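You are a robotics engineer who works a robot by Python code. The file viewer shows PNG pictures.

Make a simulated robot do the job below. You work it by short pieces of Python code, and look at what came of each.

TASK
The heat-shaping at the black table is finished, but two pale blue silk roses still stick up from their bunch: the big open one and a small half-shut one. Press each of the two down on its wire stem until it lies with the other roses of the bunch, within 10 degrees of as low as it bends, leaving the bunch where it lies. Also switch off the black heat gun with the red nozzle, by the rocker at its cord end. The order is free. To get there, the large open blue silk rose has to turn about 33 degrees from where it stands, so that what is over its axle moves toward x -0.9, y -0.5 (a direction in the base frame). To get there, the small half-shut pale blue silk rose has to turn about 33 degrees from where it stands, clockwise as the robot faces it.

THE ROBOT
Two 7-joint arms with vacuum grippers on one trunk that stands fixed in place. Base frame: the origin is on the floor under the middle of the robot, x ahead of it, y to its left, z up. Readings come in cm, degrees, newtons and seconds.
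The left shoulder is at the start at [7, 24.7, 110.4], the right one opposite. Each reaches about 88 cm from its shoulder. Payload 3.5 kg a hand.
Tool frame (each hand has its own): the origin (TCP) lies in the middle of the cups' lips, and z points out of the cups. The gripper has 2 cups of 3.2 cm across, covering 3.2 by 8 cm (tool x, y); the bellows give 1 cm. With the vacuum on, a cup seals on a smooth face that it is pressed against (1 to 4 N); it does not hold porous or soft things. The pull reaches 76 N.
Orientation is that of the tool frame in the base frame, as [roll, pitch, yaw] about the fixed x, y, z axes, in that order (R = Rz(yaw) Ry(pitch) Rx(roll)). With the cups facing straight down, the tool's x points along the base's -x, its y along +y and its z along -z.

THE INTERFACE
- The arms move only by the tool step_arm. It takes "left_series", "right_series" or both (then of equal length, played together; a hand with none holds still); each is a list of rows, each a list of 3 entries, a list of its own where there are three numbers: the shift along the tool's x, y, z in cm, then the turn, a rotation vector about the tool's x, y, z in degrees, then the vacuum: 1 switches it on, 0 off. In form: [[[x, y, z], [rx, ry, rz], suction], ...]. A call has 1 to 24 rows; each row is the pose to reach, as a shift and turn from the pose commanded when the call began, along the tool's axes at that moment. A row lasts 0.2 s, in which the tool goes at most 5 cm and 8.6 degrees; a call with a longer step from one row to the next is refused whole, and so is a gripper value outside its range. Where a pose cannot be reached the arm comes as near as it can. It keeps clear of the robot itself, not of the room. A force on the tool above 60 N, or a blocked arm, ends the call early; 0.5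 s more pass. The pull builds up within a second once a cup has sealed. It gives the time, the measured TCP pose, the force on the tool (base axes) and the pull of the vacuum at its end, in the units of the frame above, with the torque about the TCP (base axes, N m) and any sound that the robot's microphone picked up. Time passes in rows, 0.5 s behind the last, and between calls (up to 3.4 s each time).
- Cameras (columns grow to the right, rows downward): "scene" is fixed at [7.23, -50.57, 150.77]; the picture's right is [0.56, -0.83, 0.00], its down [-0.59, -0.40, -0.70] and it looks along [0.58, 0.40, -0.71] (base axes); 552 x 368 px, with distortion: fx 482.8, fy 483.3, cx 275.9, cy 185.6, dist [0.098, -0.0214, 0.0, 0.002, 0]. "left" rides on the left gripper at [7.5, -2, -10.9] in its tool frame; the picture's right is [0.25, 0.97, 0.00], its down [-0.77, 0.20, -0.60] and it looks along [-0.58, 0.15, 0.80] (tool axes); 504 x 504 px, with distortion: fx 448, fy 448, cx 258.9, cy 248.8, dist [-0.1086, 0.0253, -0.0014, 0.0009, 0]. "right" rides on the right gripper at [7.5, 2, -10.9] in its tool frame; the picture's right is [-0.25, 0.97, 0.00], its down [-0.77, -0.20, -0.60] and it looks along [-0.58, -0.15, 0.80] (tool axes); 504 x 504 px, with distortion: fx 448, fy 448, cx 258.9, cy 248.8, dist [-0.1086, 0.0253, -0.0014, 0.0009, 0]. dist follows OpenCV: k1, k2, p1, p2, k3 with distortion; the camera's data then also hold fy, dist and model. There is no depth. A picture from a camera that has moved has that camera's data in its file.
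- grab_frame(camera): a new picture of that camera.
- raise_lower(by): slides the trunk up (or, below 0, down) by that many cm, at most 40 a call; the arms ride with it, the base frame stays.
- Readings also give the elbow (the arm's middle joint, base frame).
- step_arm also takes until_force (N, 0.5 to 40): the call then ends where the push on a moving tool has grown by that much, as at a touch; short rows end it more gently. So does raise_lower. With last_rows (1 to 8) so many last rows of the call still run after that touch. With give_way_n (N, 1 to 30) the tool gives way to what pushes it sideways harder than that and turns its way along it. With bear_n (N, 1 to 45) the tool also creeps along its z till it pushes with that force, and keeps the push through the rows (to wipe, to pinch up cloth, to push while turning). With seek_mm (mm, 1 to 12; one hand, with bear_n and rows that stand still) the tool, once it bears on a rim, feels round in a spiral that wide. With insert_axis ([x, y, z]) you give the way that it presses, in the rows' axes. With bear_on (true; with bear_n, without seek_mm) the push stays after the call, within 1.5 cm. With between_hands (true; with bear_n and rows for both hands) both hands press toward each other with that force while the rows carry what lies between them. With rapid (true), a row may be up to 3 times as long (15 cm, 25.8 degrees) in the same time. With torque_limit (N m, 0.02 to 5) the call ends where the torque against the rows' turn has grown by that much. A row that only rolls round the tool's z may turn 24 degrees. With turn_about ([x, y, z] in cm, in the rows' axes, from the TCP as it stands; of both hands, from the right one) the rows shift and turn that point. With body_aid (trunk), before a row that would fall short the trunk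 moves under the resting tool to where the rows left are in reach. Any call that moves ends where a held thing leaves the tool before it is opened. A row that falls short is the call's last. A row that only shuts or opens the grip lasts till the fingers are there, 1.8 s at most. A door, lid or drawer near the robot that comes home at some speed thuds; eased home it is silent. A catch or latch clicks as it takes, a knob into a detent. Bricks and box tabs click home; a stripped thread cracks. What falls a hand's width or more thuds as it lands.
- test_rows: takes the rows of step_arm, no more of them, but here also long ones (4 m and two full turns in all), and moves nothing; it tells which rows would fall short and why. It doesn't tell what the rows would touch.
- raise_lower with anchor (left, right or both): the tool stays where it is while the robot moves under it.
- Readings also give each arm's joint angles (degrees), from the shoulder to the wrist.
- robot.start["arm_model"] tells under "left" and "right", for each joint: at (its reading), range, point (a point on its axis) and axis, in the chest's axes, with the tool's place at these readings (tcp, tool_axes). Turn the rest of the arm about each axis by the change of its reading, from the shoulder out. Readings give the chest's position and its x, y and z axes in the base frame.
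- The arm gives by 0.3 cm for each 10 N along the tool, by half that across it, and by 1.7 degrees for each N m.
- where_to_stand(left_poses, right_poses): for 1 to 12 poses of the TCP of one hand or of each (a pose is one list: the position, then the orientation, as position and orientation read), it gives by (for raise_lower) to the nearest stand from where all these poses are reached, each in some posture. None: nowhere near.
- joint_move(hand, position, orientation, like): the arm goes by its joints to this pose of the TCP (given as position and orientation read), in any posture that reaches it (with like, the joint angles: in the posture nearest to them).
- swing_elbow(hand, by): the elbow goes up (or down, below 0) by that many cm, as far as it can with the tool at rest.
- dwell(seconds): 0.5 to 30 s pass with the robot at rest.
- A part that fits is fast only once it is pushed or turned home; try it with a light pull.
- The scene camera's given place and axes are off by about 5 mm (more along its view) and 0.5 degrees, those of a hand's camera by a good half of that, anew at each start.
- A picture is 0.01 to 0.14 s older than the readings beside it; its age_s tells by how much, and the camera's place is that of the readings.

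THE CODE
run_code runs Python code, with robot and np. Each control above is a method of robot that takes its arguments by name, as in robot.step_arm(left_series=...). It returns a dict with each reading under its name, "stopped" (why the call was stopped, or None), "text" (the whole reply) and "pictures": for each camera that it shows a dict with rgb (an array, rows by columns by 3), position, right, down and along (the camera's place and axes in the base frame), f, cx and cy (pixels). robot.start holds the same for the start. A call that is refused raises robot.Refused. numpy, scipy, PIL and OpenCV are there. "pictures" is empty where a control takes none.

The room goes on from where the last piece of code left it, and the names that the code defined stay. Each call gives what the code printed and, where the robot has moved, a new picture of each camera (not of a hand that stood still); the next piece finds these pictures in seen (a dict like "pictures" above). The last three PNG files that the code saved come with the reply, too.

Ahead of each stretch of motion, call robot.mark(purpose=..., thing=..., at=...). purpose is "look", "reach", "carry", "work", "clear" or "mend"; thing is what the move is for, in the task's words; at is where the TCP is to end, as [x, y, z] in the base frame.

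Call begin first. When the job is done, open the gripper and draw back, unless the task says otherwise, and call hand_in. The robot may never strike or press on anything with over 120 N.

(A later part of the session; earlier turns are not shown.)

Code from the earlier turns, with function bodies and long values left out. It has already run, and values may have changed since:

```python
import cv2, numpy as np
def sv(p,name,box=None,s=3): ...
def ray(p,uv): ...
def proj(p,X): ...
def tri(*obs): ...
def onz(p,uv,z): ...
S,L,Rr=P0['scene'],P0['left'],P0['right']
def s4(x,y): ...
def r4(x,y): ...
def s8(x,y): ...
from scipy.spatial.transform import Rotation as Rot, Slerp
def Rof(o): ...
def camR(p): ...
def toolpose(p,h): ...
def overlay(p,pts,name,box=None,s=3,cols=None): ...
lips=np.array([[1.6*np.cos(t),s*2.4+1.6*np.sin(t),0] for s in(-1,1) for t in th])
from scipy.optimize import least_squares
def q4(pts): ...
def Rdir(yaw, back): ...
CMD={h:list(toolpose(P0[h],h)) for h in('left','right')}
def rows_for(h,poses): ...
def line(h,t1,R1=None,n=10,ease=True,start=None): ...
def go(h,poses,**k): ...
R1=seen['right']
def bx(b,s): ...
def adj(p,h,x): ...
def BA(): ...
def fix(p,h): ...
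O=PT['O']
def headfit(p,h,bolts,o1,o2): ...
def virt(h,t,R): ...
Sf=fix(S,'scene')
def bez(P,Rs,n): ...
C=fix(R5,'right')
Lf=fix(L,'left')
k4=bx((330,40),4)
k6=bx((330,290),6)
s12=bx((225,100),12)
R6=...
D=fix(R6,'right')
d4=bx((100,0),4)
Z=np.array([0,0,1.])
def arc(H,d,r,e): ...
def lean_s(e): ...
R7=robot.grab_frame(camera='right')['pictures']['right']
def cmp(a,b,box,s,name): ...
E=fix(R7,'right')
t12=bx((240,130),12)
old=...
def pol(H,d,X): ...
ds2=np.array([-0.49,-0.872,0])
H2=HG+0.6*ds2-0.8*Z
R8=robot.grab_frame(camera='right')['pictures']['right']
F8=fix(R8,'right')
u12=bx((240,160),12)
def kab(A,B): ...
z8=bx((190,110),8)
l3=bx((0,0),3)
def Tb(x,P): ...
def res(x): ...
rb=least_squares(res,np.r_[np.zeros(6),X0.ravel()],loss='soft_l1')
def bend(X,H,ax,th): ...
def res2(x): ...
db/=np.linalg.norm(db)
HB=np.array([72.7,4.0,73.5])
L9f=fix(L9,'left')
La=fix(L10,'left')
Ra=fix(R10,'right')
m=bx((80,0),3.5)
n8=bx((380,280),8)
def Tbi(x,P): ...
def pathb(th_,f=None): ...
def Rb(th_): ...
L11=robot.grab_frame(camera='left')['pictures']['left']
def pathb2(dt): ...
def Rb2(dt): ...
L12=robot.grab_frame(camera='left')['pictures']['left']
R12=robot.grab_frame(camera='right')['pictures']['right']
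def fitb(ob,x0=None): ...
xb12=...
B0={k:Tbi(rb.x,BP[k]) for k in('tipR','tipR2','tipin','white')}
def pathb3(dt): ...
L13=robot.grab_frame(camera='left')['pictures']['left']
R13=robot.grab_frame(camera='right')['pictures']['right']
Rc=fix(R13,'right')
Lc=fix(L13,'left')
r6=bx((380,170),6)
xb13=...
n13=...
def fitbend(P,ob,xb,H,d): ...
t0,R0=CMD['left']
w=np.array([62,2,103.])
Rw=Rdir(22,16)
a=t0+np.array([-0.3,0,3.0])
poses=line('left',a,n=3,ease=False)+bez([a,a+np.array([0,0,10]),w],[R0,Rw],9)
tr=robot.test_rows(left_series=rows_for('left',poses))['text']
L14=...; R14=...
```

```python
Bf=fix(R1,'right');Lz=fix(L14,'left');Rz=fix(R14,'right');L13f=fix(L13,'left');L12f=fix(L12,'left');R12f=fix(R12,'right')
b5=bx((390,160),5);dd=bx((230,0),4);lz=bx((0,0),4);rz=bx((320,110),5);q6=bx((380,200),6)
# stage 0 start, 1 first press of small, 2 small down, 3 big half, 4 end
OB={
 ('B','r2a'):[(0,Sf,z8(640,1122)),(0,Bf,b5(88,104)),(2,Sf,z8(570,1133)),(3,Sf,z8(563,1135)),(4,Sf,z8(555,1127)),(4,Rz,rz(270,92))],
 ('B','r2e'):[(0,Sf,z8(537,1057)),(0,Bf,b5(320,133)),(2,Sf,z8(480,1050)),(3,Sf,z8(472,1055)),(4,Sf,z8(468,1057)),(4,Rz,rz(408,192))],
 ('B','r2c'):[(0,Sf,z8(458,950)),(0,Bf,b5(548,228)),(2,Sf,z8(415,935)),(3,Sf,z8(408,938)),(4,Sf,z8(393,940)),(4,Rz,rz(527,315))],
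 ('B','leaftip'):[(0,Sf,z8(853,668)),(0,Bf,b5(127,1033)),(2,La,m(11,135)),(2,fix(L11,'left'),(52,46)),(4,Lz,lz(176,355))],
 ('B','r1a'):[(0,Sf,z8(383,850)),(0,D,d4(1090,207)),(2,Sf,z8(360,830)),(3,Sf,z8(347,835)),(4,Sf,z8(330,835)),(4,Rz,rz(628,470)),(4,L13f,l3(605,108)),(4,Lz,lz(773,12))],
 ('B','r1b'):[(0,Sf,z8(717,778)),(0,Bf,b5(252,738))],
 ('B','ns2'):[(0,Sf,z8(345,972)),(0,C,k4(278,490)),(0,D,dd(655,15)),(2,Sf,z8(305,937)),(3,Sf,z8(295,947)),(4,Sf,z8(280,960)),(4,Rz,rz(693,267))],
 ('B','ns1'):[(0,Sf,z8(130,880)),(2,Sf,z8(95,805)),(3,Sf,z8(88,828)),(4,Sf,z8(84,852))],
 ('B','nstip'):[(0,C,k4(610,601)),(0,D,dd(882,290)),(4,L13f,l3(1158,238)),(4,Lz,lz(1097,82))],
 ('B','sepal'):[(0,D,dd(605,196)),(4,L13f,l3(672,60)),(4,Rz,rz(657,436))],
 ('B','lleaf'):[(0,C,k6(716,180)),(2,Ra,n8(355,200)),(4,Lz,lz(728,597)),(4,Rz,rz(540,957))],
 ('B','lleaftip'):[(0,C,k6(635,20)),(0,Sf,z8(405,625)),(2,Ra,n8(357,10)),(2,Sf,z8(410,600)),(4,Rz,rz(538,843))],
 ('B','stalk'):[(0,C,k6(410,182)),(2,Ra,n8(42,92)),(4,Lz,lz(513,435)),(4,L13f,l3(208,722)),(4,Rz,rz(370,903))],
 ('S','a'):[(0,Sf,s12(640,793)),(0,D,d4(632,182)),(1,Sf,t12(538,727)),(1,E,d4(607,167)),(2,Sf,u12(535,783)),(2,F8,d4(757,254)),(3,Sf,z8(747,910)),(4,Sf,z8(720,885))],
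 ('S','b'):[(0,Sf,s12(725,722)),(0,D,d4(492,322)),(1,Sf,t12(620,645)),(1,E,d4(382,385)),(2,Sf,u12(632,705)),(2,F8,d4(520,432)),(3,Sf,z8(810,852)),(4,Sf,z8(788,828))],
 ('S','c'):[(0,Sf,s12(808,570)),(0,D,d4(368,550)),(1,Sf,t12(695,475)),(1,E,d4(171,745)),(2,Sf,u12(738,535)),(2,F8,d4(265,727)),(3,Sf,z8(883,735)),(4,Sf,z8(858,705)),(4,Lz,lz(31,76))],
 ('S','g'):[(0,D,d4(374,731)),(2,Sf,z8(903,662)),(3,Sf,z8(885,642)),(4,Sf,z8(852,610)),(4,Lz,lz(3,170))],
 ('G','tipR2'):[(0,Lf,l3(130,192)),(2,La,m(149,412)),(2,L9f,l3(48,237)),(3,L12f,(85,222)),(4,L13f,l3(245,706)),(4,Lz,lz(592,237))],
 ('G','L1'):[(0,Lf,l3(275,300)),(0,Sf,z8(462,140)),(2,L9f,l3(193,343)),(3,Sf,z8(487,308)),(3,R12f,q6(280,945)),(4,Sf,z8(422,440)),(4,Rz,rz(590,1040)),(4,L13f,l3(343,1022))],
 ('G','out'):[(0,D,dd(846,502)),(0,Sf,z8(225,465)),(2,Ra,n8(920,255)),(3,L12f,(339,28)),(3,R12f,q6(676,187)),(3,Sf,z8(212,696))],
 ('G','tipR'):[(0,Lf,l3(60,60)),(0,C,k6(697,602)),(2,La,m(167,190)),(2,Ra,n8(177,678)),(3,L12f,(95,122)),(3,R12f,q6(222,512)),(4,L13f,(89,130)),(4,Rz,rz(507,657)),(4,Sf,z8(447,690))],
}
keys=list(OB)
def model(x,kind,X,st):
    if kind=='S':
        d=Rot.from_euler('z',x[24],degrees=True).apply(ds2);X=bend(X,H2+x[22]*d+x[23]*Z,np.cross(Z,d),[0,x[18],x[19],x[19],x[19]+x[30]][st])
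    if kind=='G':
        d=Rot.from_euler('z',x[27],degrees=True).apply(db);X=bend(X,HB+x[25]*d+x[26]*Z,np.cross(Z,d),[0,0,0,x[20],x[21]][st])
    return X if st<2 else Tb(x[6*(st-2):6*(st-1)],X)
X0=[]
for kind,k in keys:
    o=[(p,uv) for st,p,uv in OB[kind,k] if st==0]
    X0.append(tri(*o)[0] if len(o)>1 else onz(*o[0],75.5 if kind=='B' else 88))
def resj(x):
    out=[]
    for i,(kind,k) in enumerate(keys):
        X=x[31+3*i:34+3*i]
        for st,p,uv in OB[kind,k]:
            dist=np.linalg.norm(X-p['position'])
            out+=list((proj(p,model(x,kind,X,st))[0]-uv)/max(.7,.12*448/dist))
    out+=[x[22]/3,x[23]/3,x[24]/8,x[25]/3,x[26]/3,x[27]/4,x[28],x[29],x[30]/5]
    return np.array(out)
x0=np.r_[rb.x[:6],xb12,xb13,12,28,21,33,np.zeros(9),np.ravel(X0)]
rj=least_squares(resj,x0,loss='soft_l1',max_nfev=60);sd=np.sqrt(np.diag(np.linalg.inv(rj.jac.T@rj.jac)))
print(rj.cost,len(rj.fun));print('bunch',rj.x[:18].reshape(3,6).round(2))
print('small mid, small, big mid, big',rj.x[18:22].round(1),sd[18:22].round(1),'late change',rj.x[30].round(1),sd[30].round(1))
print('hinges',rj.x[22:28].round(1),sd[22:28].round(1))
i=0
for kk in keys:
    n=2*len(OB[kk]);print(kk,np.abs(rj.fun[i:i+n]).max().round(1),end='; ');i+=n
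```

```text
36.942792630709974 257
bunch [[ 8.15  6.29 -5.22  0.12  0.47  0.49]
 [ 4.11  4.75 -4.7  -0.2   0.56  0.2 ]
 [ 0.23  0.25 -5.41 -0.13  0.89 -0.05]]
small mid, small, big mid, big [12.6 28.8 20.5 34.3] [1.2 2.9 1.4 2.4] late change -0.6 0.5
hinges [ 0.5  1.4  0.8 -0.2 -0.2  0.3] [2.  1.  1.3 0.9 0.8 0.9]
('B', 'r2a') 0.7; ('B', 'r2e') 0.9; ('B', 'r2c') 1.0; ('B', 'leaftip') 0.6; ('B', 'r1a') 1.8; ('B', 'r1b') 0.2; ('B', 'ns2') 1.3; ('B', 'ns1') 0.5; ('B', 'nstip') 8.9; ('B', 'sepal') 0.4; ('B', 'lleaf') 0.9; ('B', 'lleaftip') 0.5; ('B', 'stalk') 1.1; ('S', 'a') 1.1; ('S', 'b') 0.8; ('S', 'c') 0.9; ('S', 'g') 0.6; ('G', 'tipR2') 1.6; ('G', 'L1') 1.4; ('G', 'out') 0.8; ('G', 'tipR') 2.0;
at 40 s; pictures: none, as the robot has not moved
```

```python
xj=rj.x;x4=xj[12:18];x2=xj[:6]
dB=Rot.from_euler('z',xj[27],degrees=True).apply(db);HBj=HB+xj[25]*dB+xj[26]*Z;aB=np.cross(Z,dB)
dS=Rot.from_euler('z',xj[24],degrees=True).apply(ds2);HSj=H2+xj[22]*dS+xj[23]*Z;aS=np.cross(Z,dS)
tl=toolpose(L13,'left')[0];print(tl)
def pB(dt):return Tb(x4,bend(Tbi(x4,tl),HBj,aB,dt))
Rl=Rot.from_rotvec(-5*np.array([np.cos(np.radians(25)),np.sin(np.radians(25)),0]),degrees=True).as_matrix()@Rdir(25,-6);print(Rl[:,2])
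a=pB(0)+np.array([-.1,0,1.6])
p1=bez([CMD['left'][0],a+np.array([0,0,9]),a],[CMD['left'][1],Rl],9)
p2=line('left',pB(0),Rl,n=4,ease=False,start=p1[-1])+[(pB(t),Rl) for t in np.linspace(.7,11.2,16)]
print(p2[-1][0])
tr=robot.test_rows(left_series=rows_for('left',p1+p2[::3]))['text'];print(tr)
if 'every row' in tr:
    robot.mark(purpose='mend',thing='large open blue silk rose',at=list(map(float,a)))
    r=go('left',p1)
    robot.mark(purpose='mend',thing='large open blue silk rose',at=list(map(float,pB(5))))
    r=go('left',p2,until_force=3)
    L15=robot.grab_frame(camera='left')['pictures']['left'];R15=robot.grab_frame(camera='right')['pictures']['right'];S15=robot.grab_frame(camera='scene')['pictures']['scene']
    sv(S15,'s1.png',(190,110,310,260),8);sv(R15,'r.png',(320,110,504,370),5)
    print(pol(HBj,dB,Tbi(x4,tl)),pol(HBj,dB,Tbi(x4,toolpose(L15,'left')[0])))
```

```text
[57.88999786 -2.24966414 80.89210594]
[ 0.13136679 -0.03438158 -0.99073744]
[56.82075531 -2.71091699 77.48983481]
every row is in reach
t: 42.3
left_position: [57.86, -2.14, 82.13]
left_orientation: [-174.9, 6.6, -154.0]
left_wrist_force: [-0.2, -0.4, -0.1]
left_wrist_torque: [-0.03, 0.0, 0.0]
left_pull: 0.0
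left_joint angles: [116.7, -12.5, 36.4, 81.4, 32.2, -25.1, 34.6]
left_elbow: [39.16, 15.04, 123.61]
right_position: [53.77, -26.14, 101.89]
right_orientation: [179.8, -7.5, -140.0]
right_wrist_force: [0.1, -0.5, 0.5]
right_wrist_torque: [0.01, -0.01, 0.02]
right_pull: 0.0
right_joint angles: [149.0, -6.1, -7.0, 98.7, -7.0, -56.3, -37.8]
right_elbow: [28.02, -21.24, 139.26]
left joints allow a turn about the tool's z of: [60.0, -160.0]
trunk travel left (down, up): [-60.0, 24.0]
chest position: [-0.01, -0.07, 110.46]
chest axes: [[1.0, 0.0, -0.0001], [0.0, 1.0, 0.0002], [0.0001, -0.0002, 1.0]]
t: 45.4
left_position: [57.5, -2.39, 79.1]
left_orientation: [-174.9, 6.7, -154.1]
left_wrist_force: [-0.7, -0.1, 2.6]
left_wrist_torque: [0.05, -0.01, -0.04]
left_pull: 0.1
left_joint angles: [113.3, -13.5, 35.4, 80.5, 31.6, -22.5, 35.0]
left_elbow: [39.7, 14.54, 121.7]
right_position: [53.75, -26.14, 101.89]
right_orientation: [179.8, -7.5, -140.0]
right_wrist_force: [0.1, 0.1, -0.1]
right_wrist_torque: [-0.03, -0.02, 0.03]
right_pull: 0.0
right_joint angles: [149.0, -6.1, -7.0, 98.7, -7.0, -56.3, -37.8]
right_elbow: [28.02, -21.24, 139.26]
left joints allow a turn about the tool's z of: [60.0, -170.0]
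trunk travel left (down, up): [-60.0, 24.0]
chest position: [-0.04, -0.06, 110.45]
chest axes: [[1.0, 0.0, 0.0001], [0.0, 1.0, 0.0001], [-0.0001, -0.0001, 1.0]]
stopped in row 13 (left hand): the force on the tool changed by as much as was asked; the commanded pose now lies on the row's line, as far along as the tool got
(np.float64(18.43), np.float64(24.4), np.float64(-0.85)) (np.float64(18.16), np.float64(18.9), np.float64(-0.91))
at 45 s; pictures: scene, left, s1.png, r.png
```

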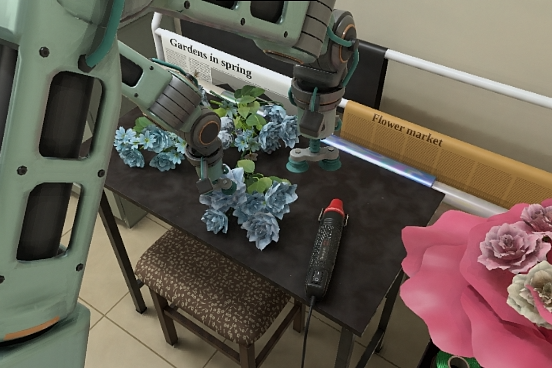

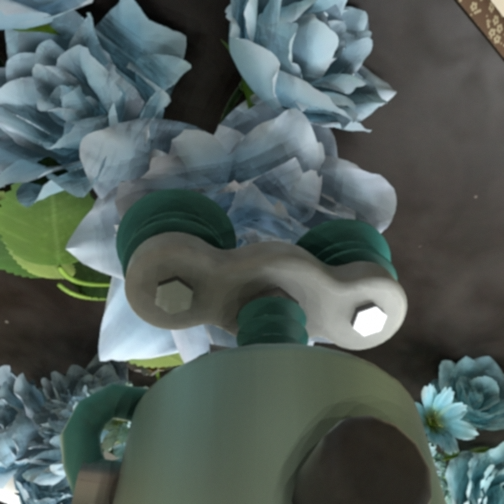

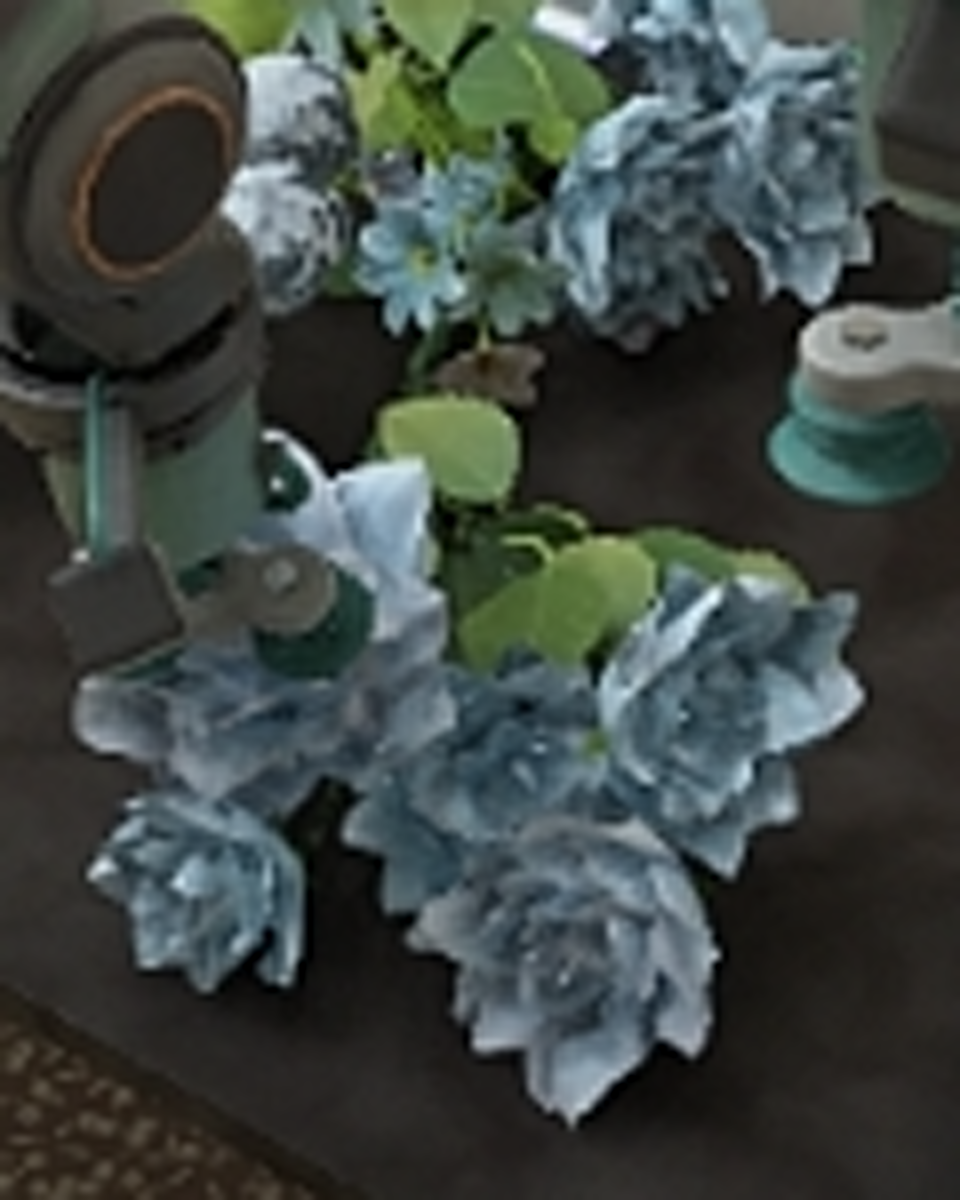

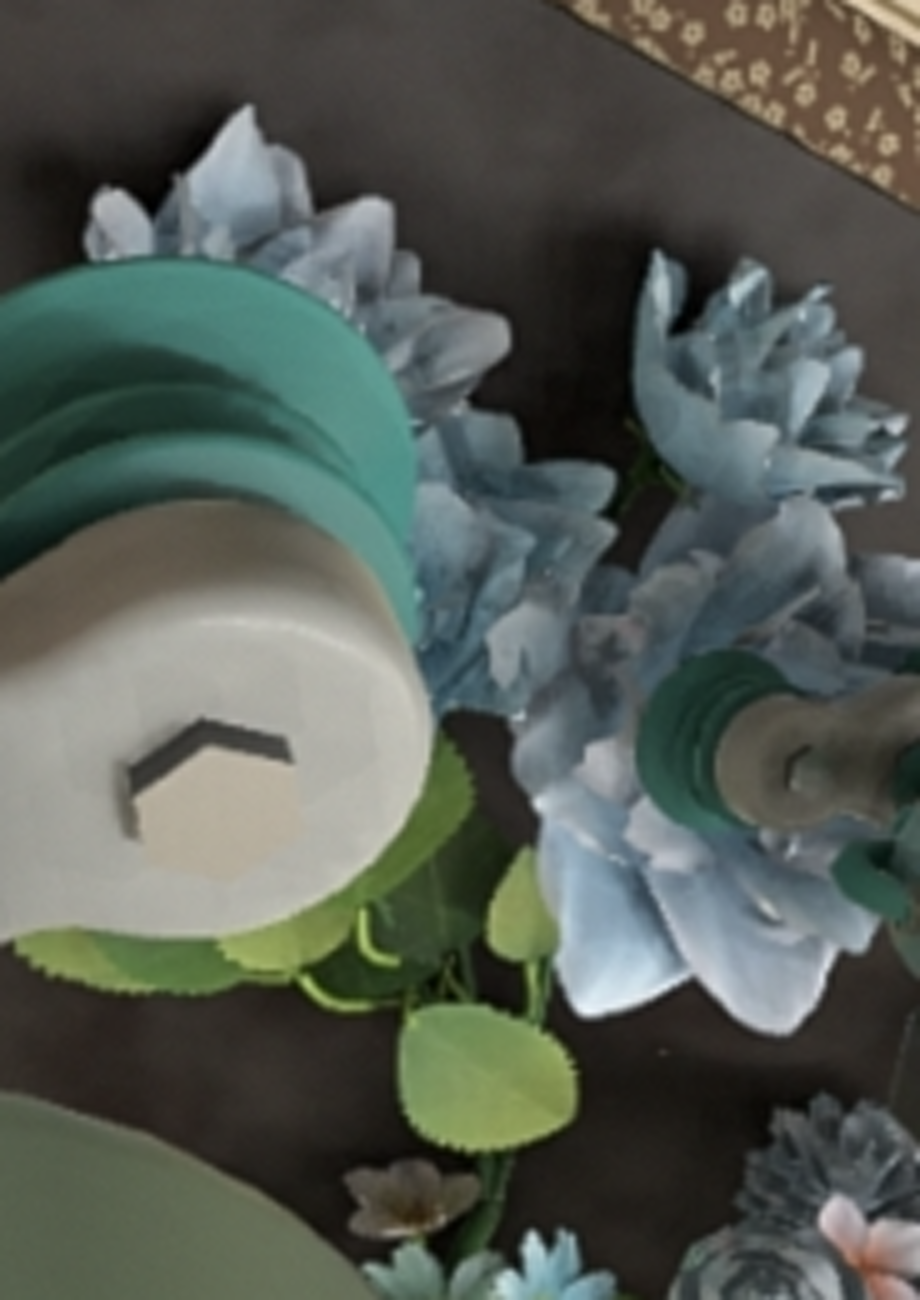

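```python
XJ={k:xj[31+3*i:34+3*i] for i,k in enumerate(keys)}
Rq=fix(R15,'right');Lq=fix(L15,'left')
def fitstate(ob,x0):
    def f(x):
        out=[]
        for k,p,uv in ob:
            X=XJ[k]
            if k[0]=='S':X=bend(X,HSj,aS,x[6])
            if k[0]=='G':X=bend(X,HBj,aB,x[7])
            out+=list((proj(p,Tb(x,X))[0]-uv)/max(.7,.12*448/np.linalg.norm(X-p['position'])))
        return np.r_[out,(x-x0)/50]
    r=least_squares(f,x0,loss='soft_l1');print(r.x.round(2),round(r.cost,1));return r.x
x5=fitstate([(('B','r2a'),Sf,z8(572,1125)),(('B','r2a'),Rq,rz(250,103)),(('B','r2e'),Sf,z8(480,1052)),(('B','r2e'),Rq,rz(388,200)),(('B','r2c'),Sf,z8(408,940)),(('B','r1a'),Sf,z8(343,833)),(('B','r1a'),Rq,rz(614,477)),(('B','ns2'),Sf,z8(293,985)),(('B','ns2'),Rq,rz(657,250)),(('B','ns1'),Sf,z8(88,875)),(('B','lleaf'),Rq,rz(535,962)),(('B','stalk'),Rq,rz(362,910)),(('B','stalk'),Lq,(59,268)),
 (('S','a'),Sf,z8(732,877)),(('S','b'),Sf,z8(797,817)),(('S','c'),Sf,z8(865,698)),(('S','g'),Sf,z8(855,595)),
 (('G','L1'),Sf,z8(422,458)),(('G','L1'),Rq,rz(582,1017)),(('G','L1'),Lq,(100,359)),(('G','tipR2'),Lq,(66,250)),(('G','tipR'),Rq,rz(487,645))],np.r_[x4,28.5,35])
t8=toolpose(R8,'right')[0];t7=toolpose(R7,'right')[0]
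P8=bend(Tbi(x2,t8),HSj,aS,-xj[19]);P7=bend(t7,HSj,aS,-xj[18])
print(pol(HSj,dS,P8),pol(HSj,dS,P7),'heart',pol(HSj,dS,old['heart']),[pol(HSj,dS,XJ['S',k]) for k in 'abcg'])
def pS(dt,latoff=0):return Tb(x5,bend(P8+aS*latoff,HSj,aS,x5[6]+dt))
print(pS(0),pS(6),pS(10))
```

```text
[-0.29 -0.26 -4.36 -0.05  0.71 -0.04 28.04 36.75] 15.7
(np.float64(21.46), np.float64(52.2), np.float64(0.1)) (np.float64(21.44), np.float64(51.4), np.float64(0.4)) heart (np.float64(21.16), np.float64(46.3), np.float64(0.73)) [(np.float64(23.87), np.float64(37.6), np.float64(-0.38)), (np.float64(22.74), np.float64(38.4), np.float64(1.89)), (np.float64(20.95), np.float64(42.9), np.float64(4.63)), (np.float64(19.91), np.float64(48.9), np.float64(5.19))]
[ 62.06023762 -13.80693051  82.36933181] [ 61.62865078 -14.49770688  80.27538375] [ 61.40840338 -14.85459814  78.83703714]
at 45 s; pictures: none, as the robot has not moved
```

```python
Rr2=Rdir(55,-7)
a=pS(0,2.0)+np.array([0,0,1.8])
p1=bez([CMD['right'][0],a+np.array([-1,-2,11]),a],[CMD['right'][1],Rr2],10)
p2=line('right',pS(0,2.0),Rr2,n=4,ease=False,start=p1[-1])+[(pS(t,2.0),Rr2) for t in np.linspace(.75,14.25,19)]
print(a,p2[-1][0])
tr=robot.test_rows(right_series=rows_for('right',p1+p2[::3]))['text'];print(tr)
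if 'every row' in tr:
    robot.mark(purpose='mend',thing='small half-shut pale blue silk rose',at=list(map(float,a)))
    r=go('right',p1)
    if r['stopped'] is None:
        robot.mark(purpose='mend',thing='small half-shut pale blue silk rose',at=list(map(float,pS(9,2.0))))
        r=go('right',p2,until_force=2.5)
    L16=robot.grab_frame(camera='left')['pictures']['left'];R16=robot.grab_frame(camera='right')['pictures']['right'];S16=robot.grab_frame(camera='scene')['pictures']['scene']
    sv(S16,'s1.png',(190,110,310,260),8);sv(R16,'r.png',(150,0,504,300),3.5)
    cmp(L15,L16,(0,0,504,400),1.5,'l.png')
    print(pol(HSj,dS,Tbi(x5,pS(0,2.0))),pol(HSj,dS,Tbi(x5,toolpose(R16,'right')[0])))
```

```text
[ 63.73901067 -14.89481442  84.18220135] [ 62.91374598 -16.22852283  77.29361312]
every row is in reach
t: 47.8
left_position: [57.54, -2.36, 79.11]
left_orientation: [-174.9, 6.7, -154.1]
left_wrist_force: [-0.9, -0.5, 3.2]
left_wrist_torque: [-0.02, -0.02, -0.02]
left_pull: 0.0
left_joint angles: [113.3, -13.5, 35.3, 80.4, 31.6, -22.6, 34.9]
left_elbow: [39.7, 14.54, 121.7]
right_position: [63.39, -14.68, 84.23]
right_orientation: [-179.8, 7.7, -124.9]
right_wrist_force: [-0.3, -0.2, 0.0]
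right_wrist_torque: [-0.04, 0.01, -0.04]
right_pull: 0.1
right_joint angles: [122.3, -8.0, 0.7, 82.4, -11.2, -33.9, -41.1]
right_elbow: [38.47, -19.73, 126.9]
right joints allow a turn about the tool's z of: [260.0, -110.0]
trunk travel left (down, up): [-60.0, 24.0]
chest position: [-0.05, -0.07, 110.46]
chest axes: [[1.0, 0.0, 0.0002], [0.0, 1.0, 0.0001], [-0.0002, -0.0001, 1.0]]
t: 50.4
left_position: [57.58, -2.41, 79.27]
left_orientation: [-174.9, 6.7, -154.1]
left_wrist_force: [-0.1, 0.2, 2.4]
left_wrist_torque: [-0.01, -0.04, -0.01]
left_pull: 0.1
left_joint angles: [113.4, -13.6, 35.4, 80.4, 31.6, -22.7, 34.9]
left_elbow: [39.49, 14.73, 121.65]
right_position: [63.31, -15.31, 81.42]
right_orientation: [-179.8, 7.6, -124.9]
right_wrist_force: [-0.2, -0.7, 1.5]
right_wrist_torque: [-0.02, -0.03, -0.01]
right_pull: 0.0
right_joint angles: [119.0, -7.8, 0.0, 81.7, -11.0, -31.3, -41.8]
right_elbow: [39.36, -19.82, 125.01]
right joints allow a turn about the tool's z of: [260.0, -120.0]
trunk travel left (down, up): [-60.0, 24.0]
chest position: [-0.03, -0.06, 110.45]
chest axes: [[1.0, 0.0, 0.0001], [0.0, 1.0, 0.0001], [-0.0001, -0.0001, 1.0]]
stopped in row 11 (right hand): the force on the tool changed by as much as was asked; the commanded pose now lies on the row's line, as far along as the tool got
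(np.float64(21.46), np.float64(24.1), np.float64(2.1)) (np.float64(21.53), np.float64(21.0), np.float64(1.78))
at 50 s; pictures: scene, right, s1.png, r.png, l.png
```

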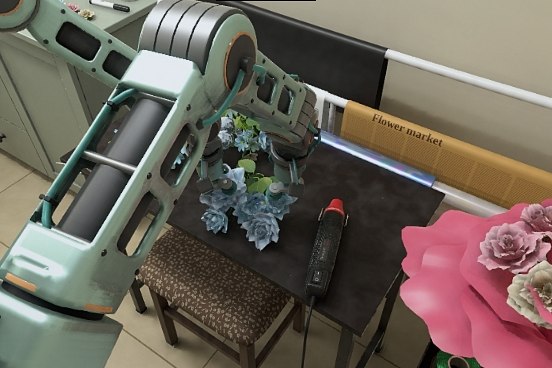

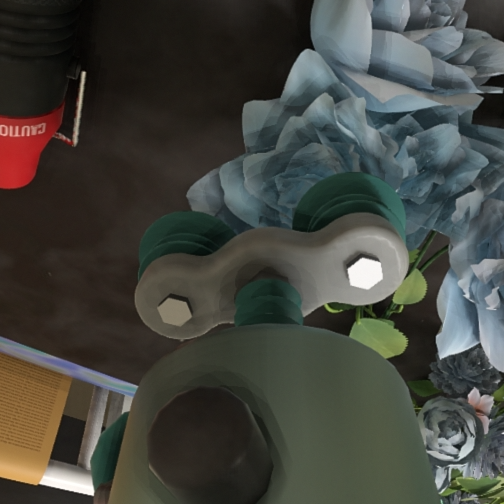

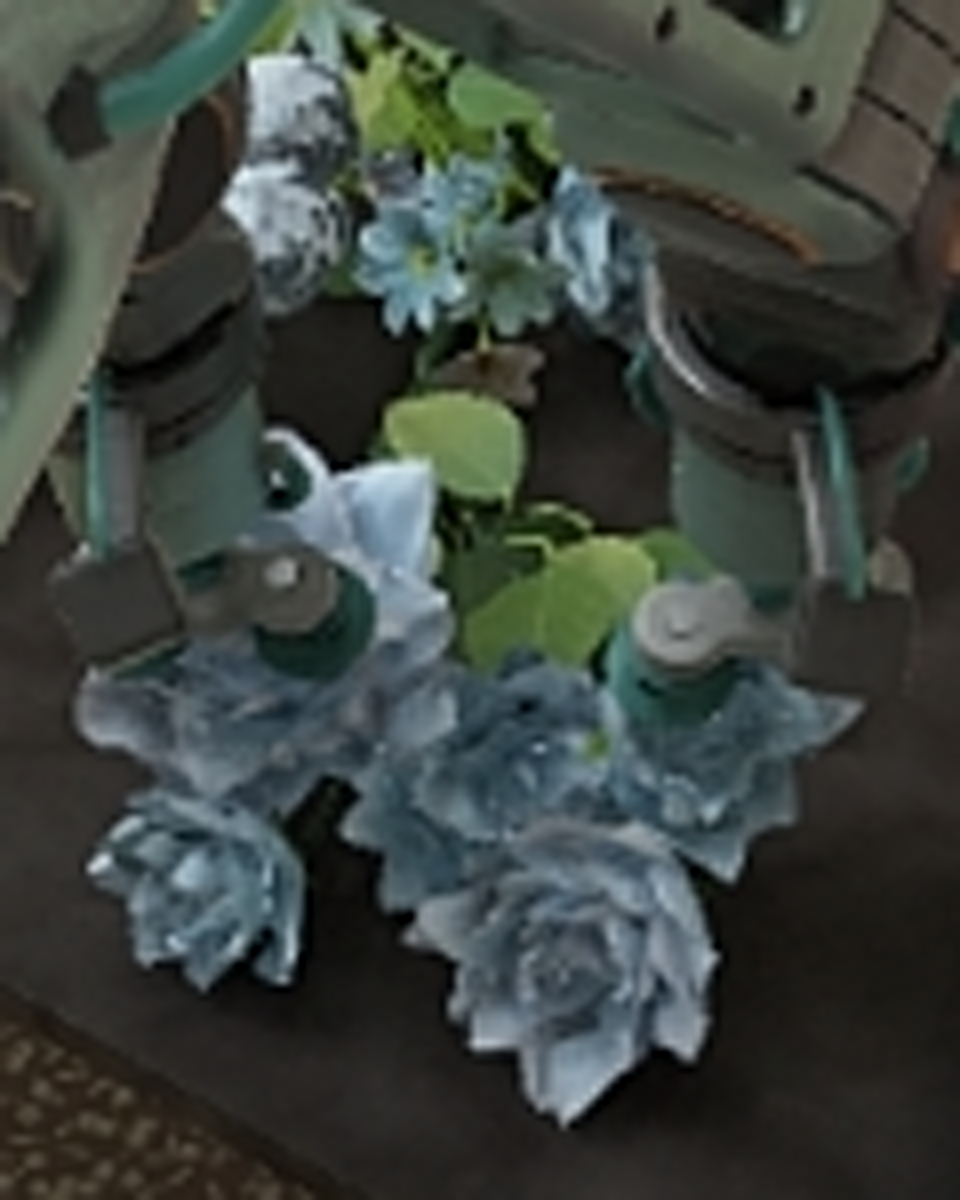

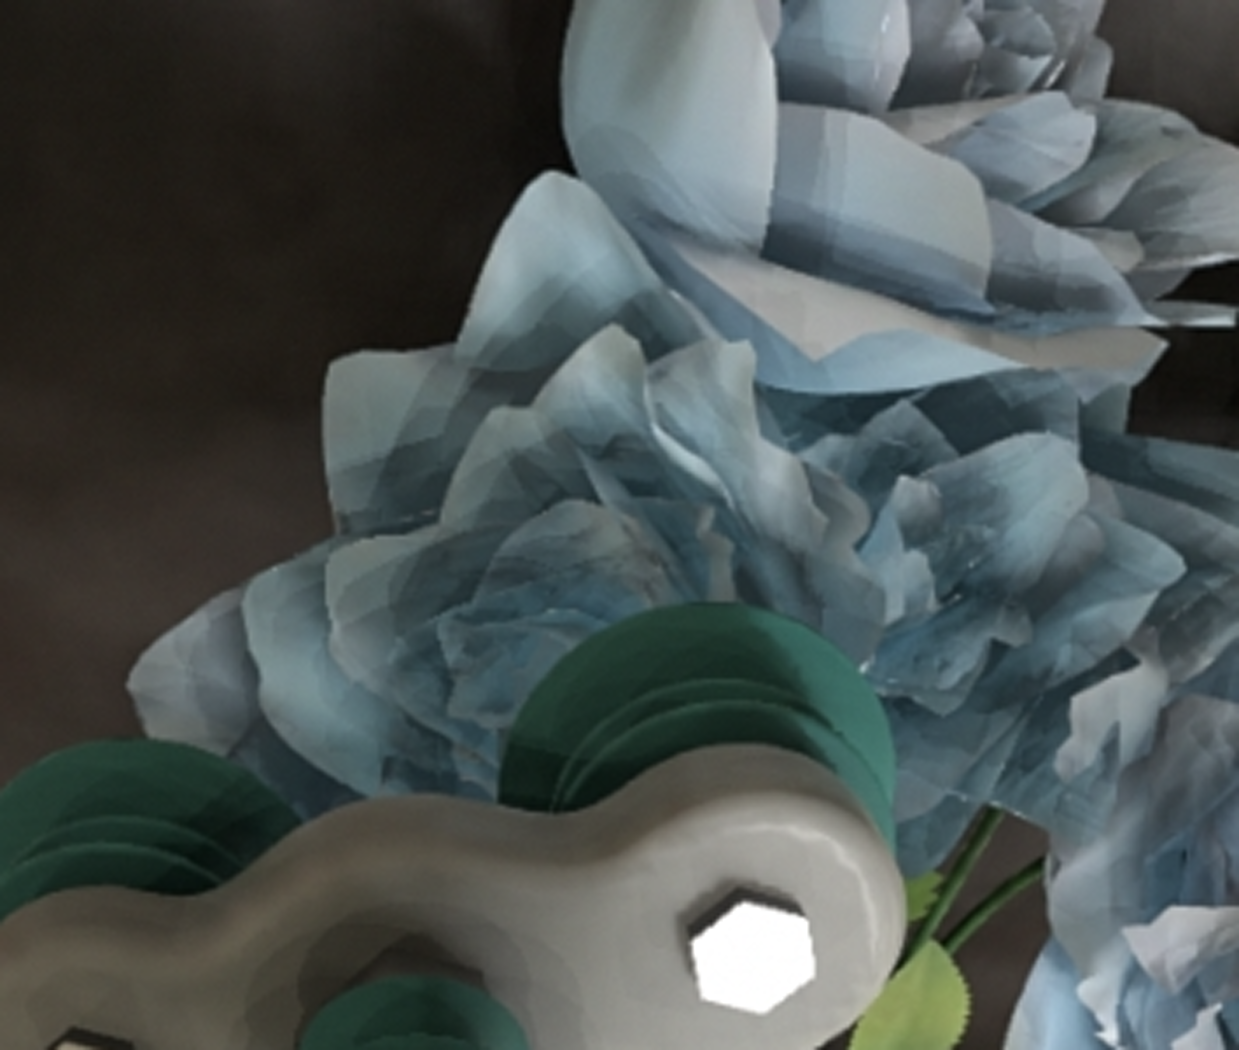

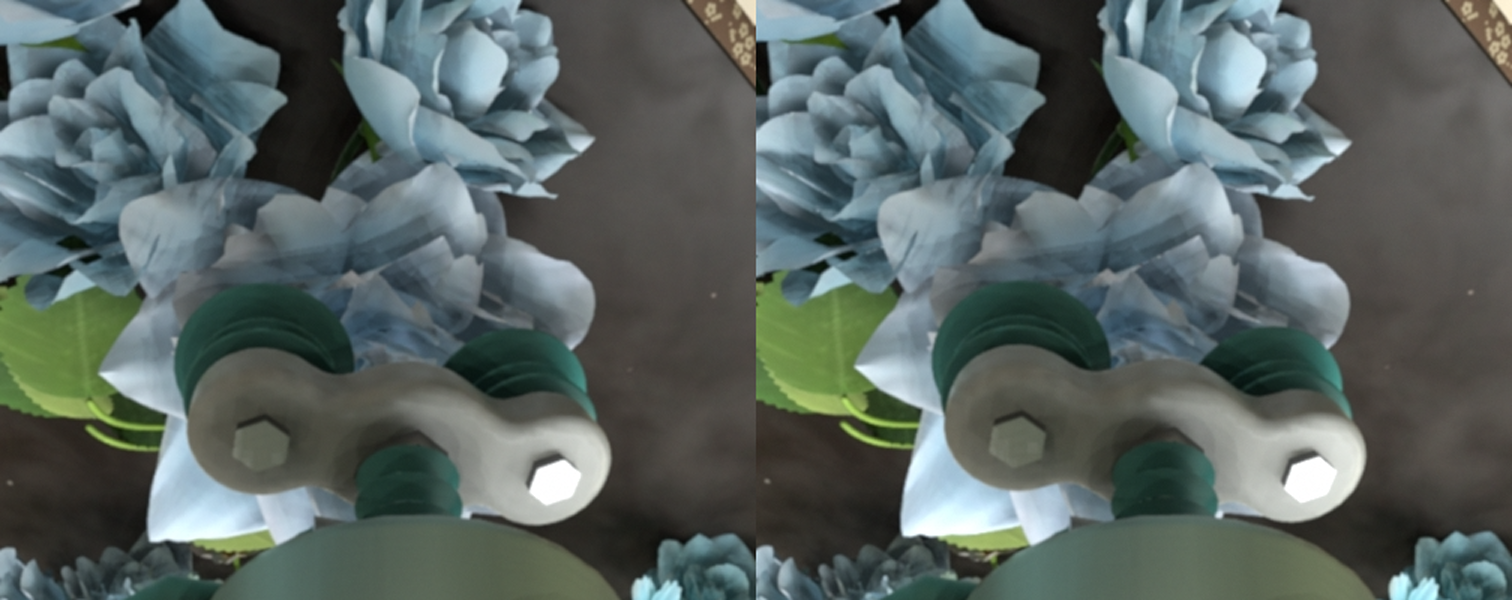

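```python
Rq=fix(R16,'right');Lq=fix(L16,'left');y=bx((150,0),3.5)
x6=fitstate([(('B','r2a'),Sf,z8(565,1127)),(('B','r2e'),Sf,z8(475,1050)),(('B','r2c'),Sf,z8(403,938)),(('B','r1a'),Sf,z8(341,830)),(('B','ns2'),Sf,z8(290,985)),(('B','ns1'),Sf,z8(86,870)),(('B','stalk'),Lq,(59.5,267)),(('B','lleaf'),Rq,(398,305)),(('B','r1a'),Lq,(193,66)),
 (('S','a'),Sf,z8(732,884)),(('S','b'),Sf,z8(797,820)),(('S','c'),Sf,z8(865,705)),(('S','a'),Rq,y(555,171)),(('S','b'),Rq,y(332,362)),(('S','c'),Rq,y(127,685)),
 (('G','L1'),Sf,z8(427,460)),(('G','L1'),Lq,(97,359)),(('G','L1'),Rq,(441,357)),(('G','tipR2'),Lq,(66,246))],x5)
H16=headfit(R16,'right',np.array([(174.5,310),(364.5,272.5)]),[np.array(y(*a)) for a in[(0,787),(60,750),(130,738),(220,755),(295,815)]],[np.array(y(*a)) for a in[(498,780),(520,700),(600,630),(715,600),(820,635),(880,705),(893,780)]])
print(H16(np.array([[0,2.4,0],[0,-2.4,0]])).round(1),H16(lips[48:])[:,2].min())
print('r2 rim',tri((Rq,y(1168,343)),(Sf,z8(530,822))),'r1 heart',tri((Rq,y(915,480)),(Lq,(80,92))))
```

```text
[-0.07 -1.37 -5.6   0.17  0.74 -0.06 27.95 36.9 ] 16.8
[ 0.12 -0.01 -0.19  0.41 -9.33 -0.11] [-0.8  0.6 -0.2 -0.2 -0.6  0.3  0.6 -0.2  0.  -1.  -1.6  0.3  0.2  0.6
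 -0.4 -1.3]
[[ 61.4 -13.5  81.6]
 [ 65.4 -16.3  81.6]] 81.10812339815452
r2 rim (array([ 56.62, -12.84,  79.95]), [0.07, 0.07]) r1 heart (array([59.98, -9.41, 74.91]), [0.38, 0.38])
at 50 s; pictures: none, as the robot has not moved
```

```python
tR,RR_=CMD['right'];tL,RL_=CMD['left']
wR=np.array([54,-27,102.]);wL=np.array([59,5,103.])
aR=tR+np.array([0,0,3.]);aL=tL+np.array([-.2,0,3.])
pr=line('right',aR,n=3,ease=False)+bez([aR,aR+np.array([0,-1,11]),wR],[RR_,Rdir(40,8)],10)
pl=[(tL,RL_)]+line('left',aL,n=3,ease=False)+bez([aL,aL+np.array([0,0,10]),wL],[RL_,Rdir(18,16)],9)
tr=robot.test_rows(right_series=rows_for('right',pr),left_series=rows_for('left',pl))['text'];print(tr)
if 'every row' in tr:
    robot.mark(purpose='clear',thing='the two pale blue silk roses',at=list(map(float,wR)))
    r=robot.step_arm(right_series=rows_for('right',pr),left_series=rows_for('left',pl));print(r['text'])
    CMD['right']=list(pr[-1]);CMD['left']=list(pl[-1])
    L17=robot.grab_frame(camera='left')['pictures']['left'];R17=robot.grab_frame(camera='right')['pictures']['right'];S17=robot.grab_frame(camera='scene')['pictures']['scene']
    sv(S17,'s1.png',(190,110,310,260),8);cmp(S,S17,(110,60,370,320),3,'s.png')
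    u=proj(fix(R17,'right'),[O])[0];b=(int(u[0])-40,max(0,int(u[1])-40),int(u[0])+40,int(u[1])+40);sv(R17,'r.png',b,10)
```

```text
every row is in reach
t: 53.5
left_position: [59.36, 5.17, 103.12]
left_orientation: [-179.9, -15.9, -162.1]
left_wrist_force: [-0.7, -0.6, 0.1]
left_wrist_torque: [0.0, -0.01, 0.03]
left_pull: 0.0
left_joint angles: [130.9, -7.0, 28.7, 65.0, 29.4, -77.9, 15.9]
left_elbow: [35.6, 19.01, 131.53]
right_position: [54.18, -27.07, 101.83]
right_orientation: [179.8, -8.0, -139.9]
right_wrist_force: [0.0, -0.1, -0.8]
right_wrist_torque: [0.01, -0.01, 0.01]
right_pull: 0.1
right_joint angles: [148.0, -6.1, -8.5, 97.6, -7.8, -56.8, -38.3]
right_elbow: [28.39, -21.24, 139.05]
left joints allow a turn about the tool's z of: [280.0, -210.0]
right joints allow a turn about the tool's z of: [250.0, -100.0]
trunk travel left (down, up): [-60.0, 24.0]
chest position: [-0.03, -0.07, 110.45]
chest axes: [[1.0, 0.0, 0.0], [0.0, 1.0, 0.0002], [0.0, -0.0002, 1.0]]
at 53 s; pictures: scene, right, left, s1.png, s.png, r.png
```

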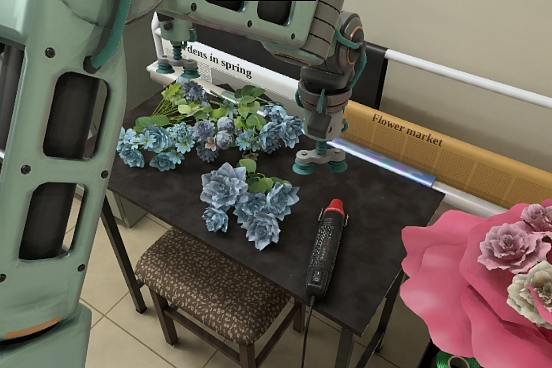

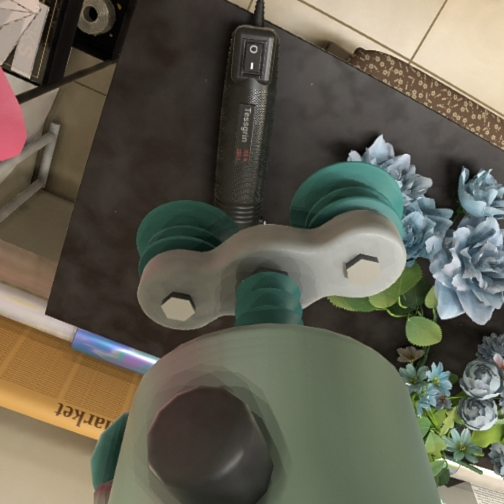

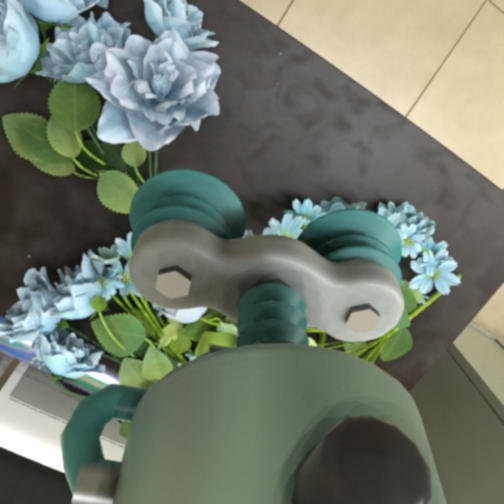

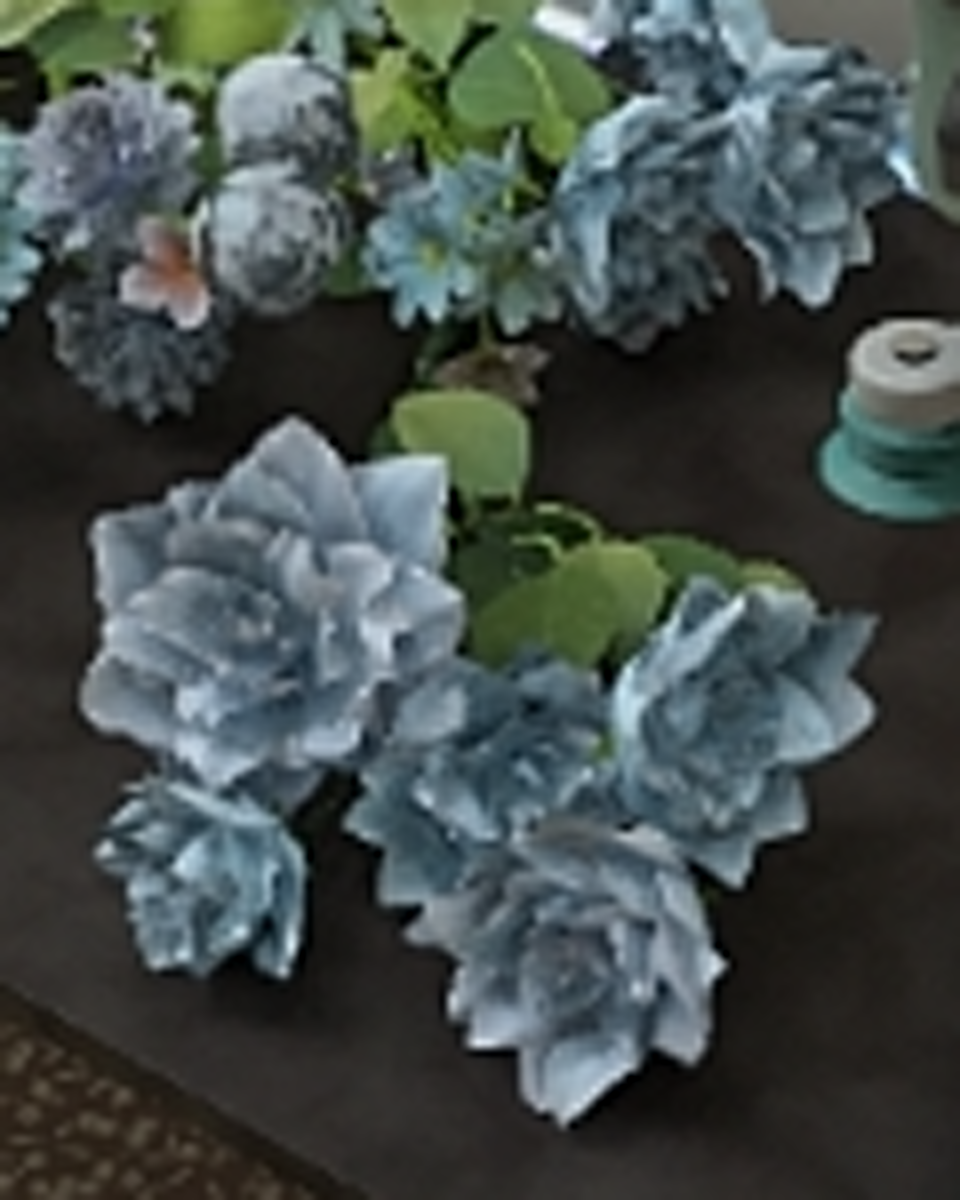

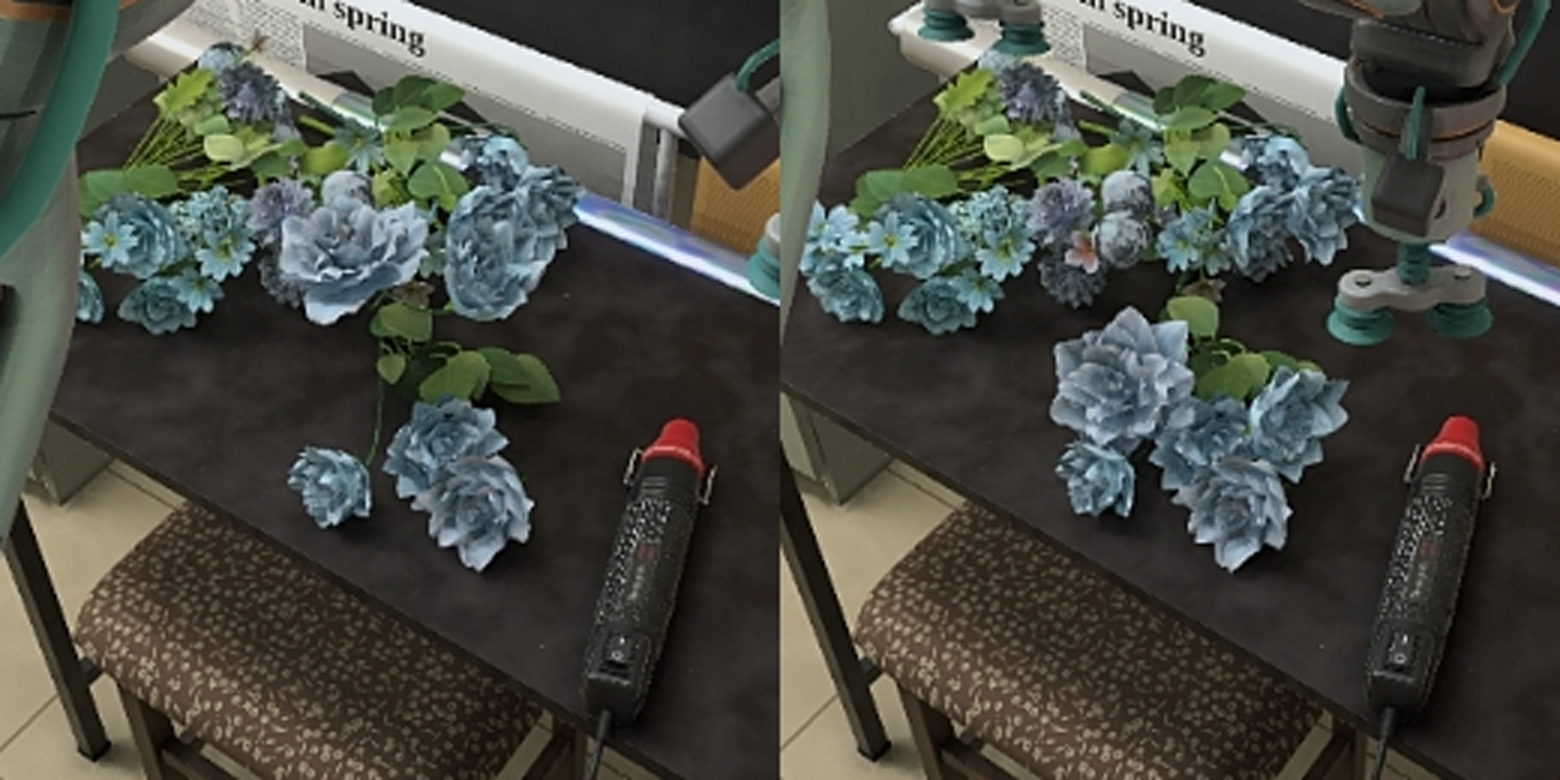

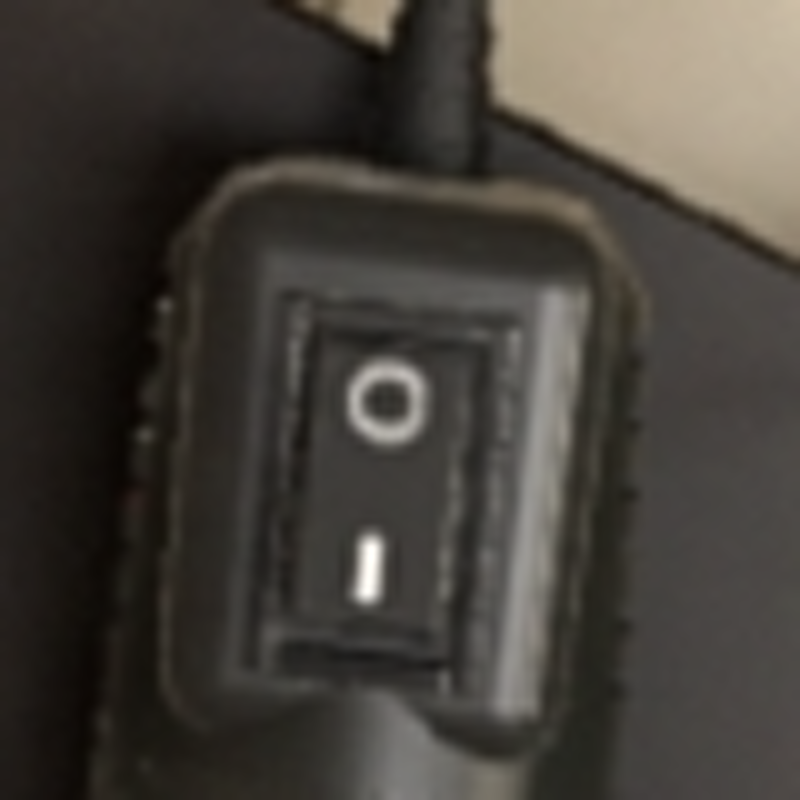

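```python
Rq=fix(R17,'right');Lq=fix(L17,'left')
x7=fitstate([(('B','r2a'),Sf,z8(565,1128)),(('B','r2a'),Rq,(381,135)),(('B','r2e'),Sf,z8(472,1047)),(('B','r2c'),Sf,z8(406,937)),(('B','r1a'),Sf,z8(343,824)),(('B','ns2'),Sf,z8(287,978)),(('B','ns1'),Sf,z8(95,855)),(('B','leaftip'),Lq,(2,117)),
 (('S','a'),Sf,z8(740,890)),(('S','b'),Sf,z8(806,830)),(('S','c'),Sf,z8(876,718)),(('S','g'),Sf,z8(876,617)),
 (('G','L1'),Sf,z8(445,456)),(('G','tipR2'),Lq,(86,80))],x6)
```

```text
[ 1.02  1.81 -5.98  0.3   0.67 -0.28 28.22 37.01] 9.5
at 53 s; pictures: none, as the robot has not moved
```

Request:
hand_in()

```text
Handed in.
```

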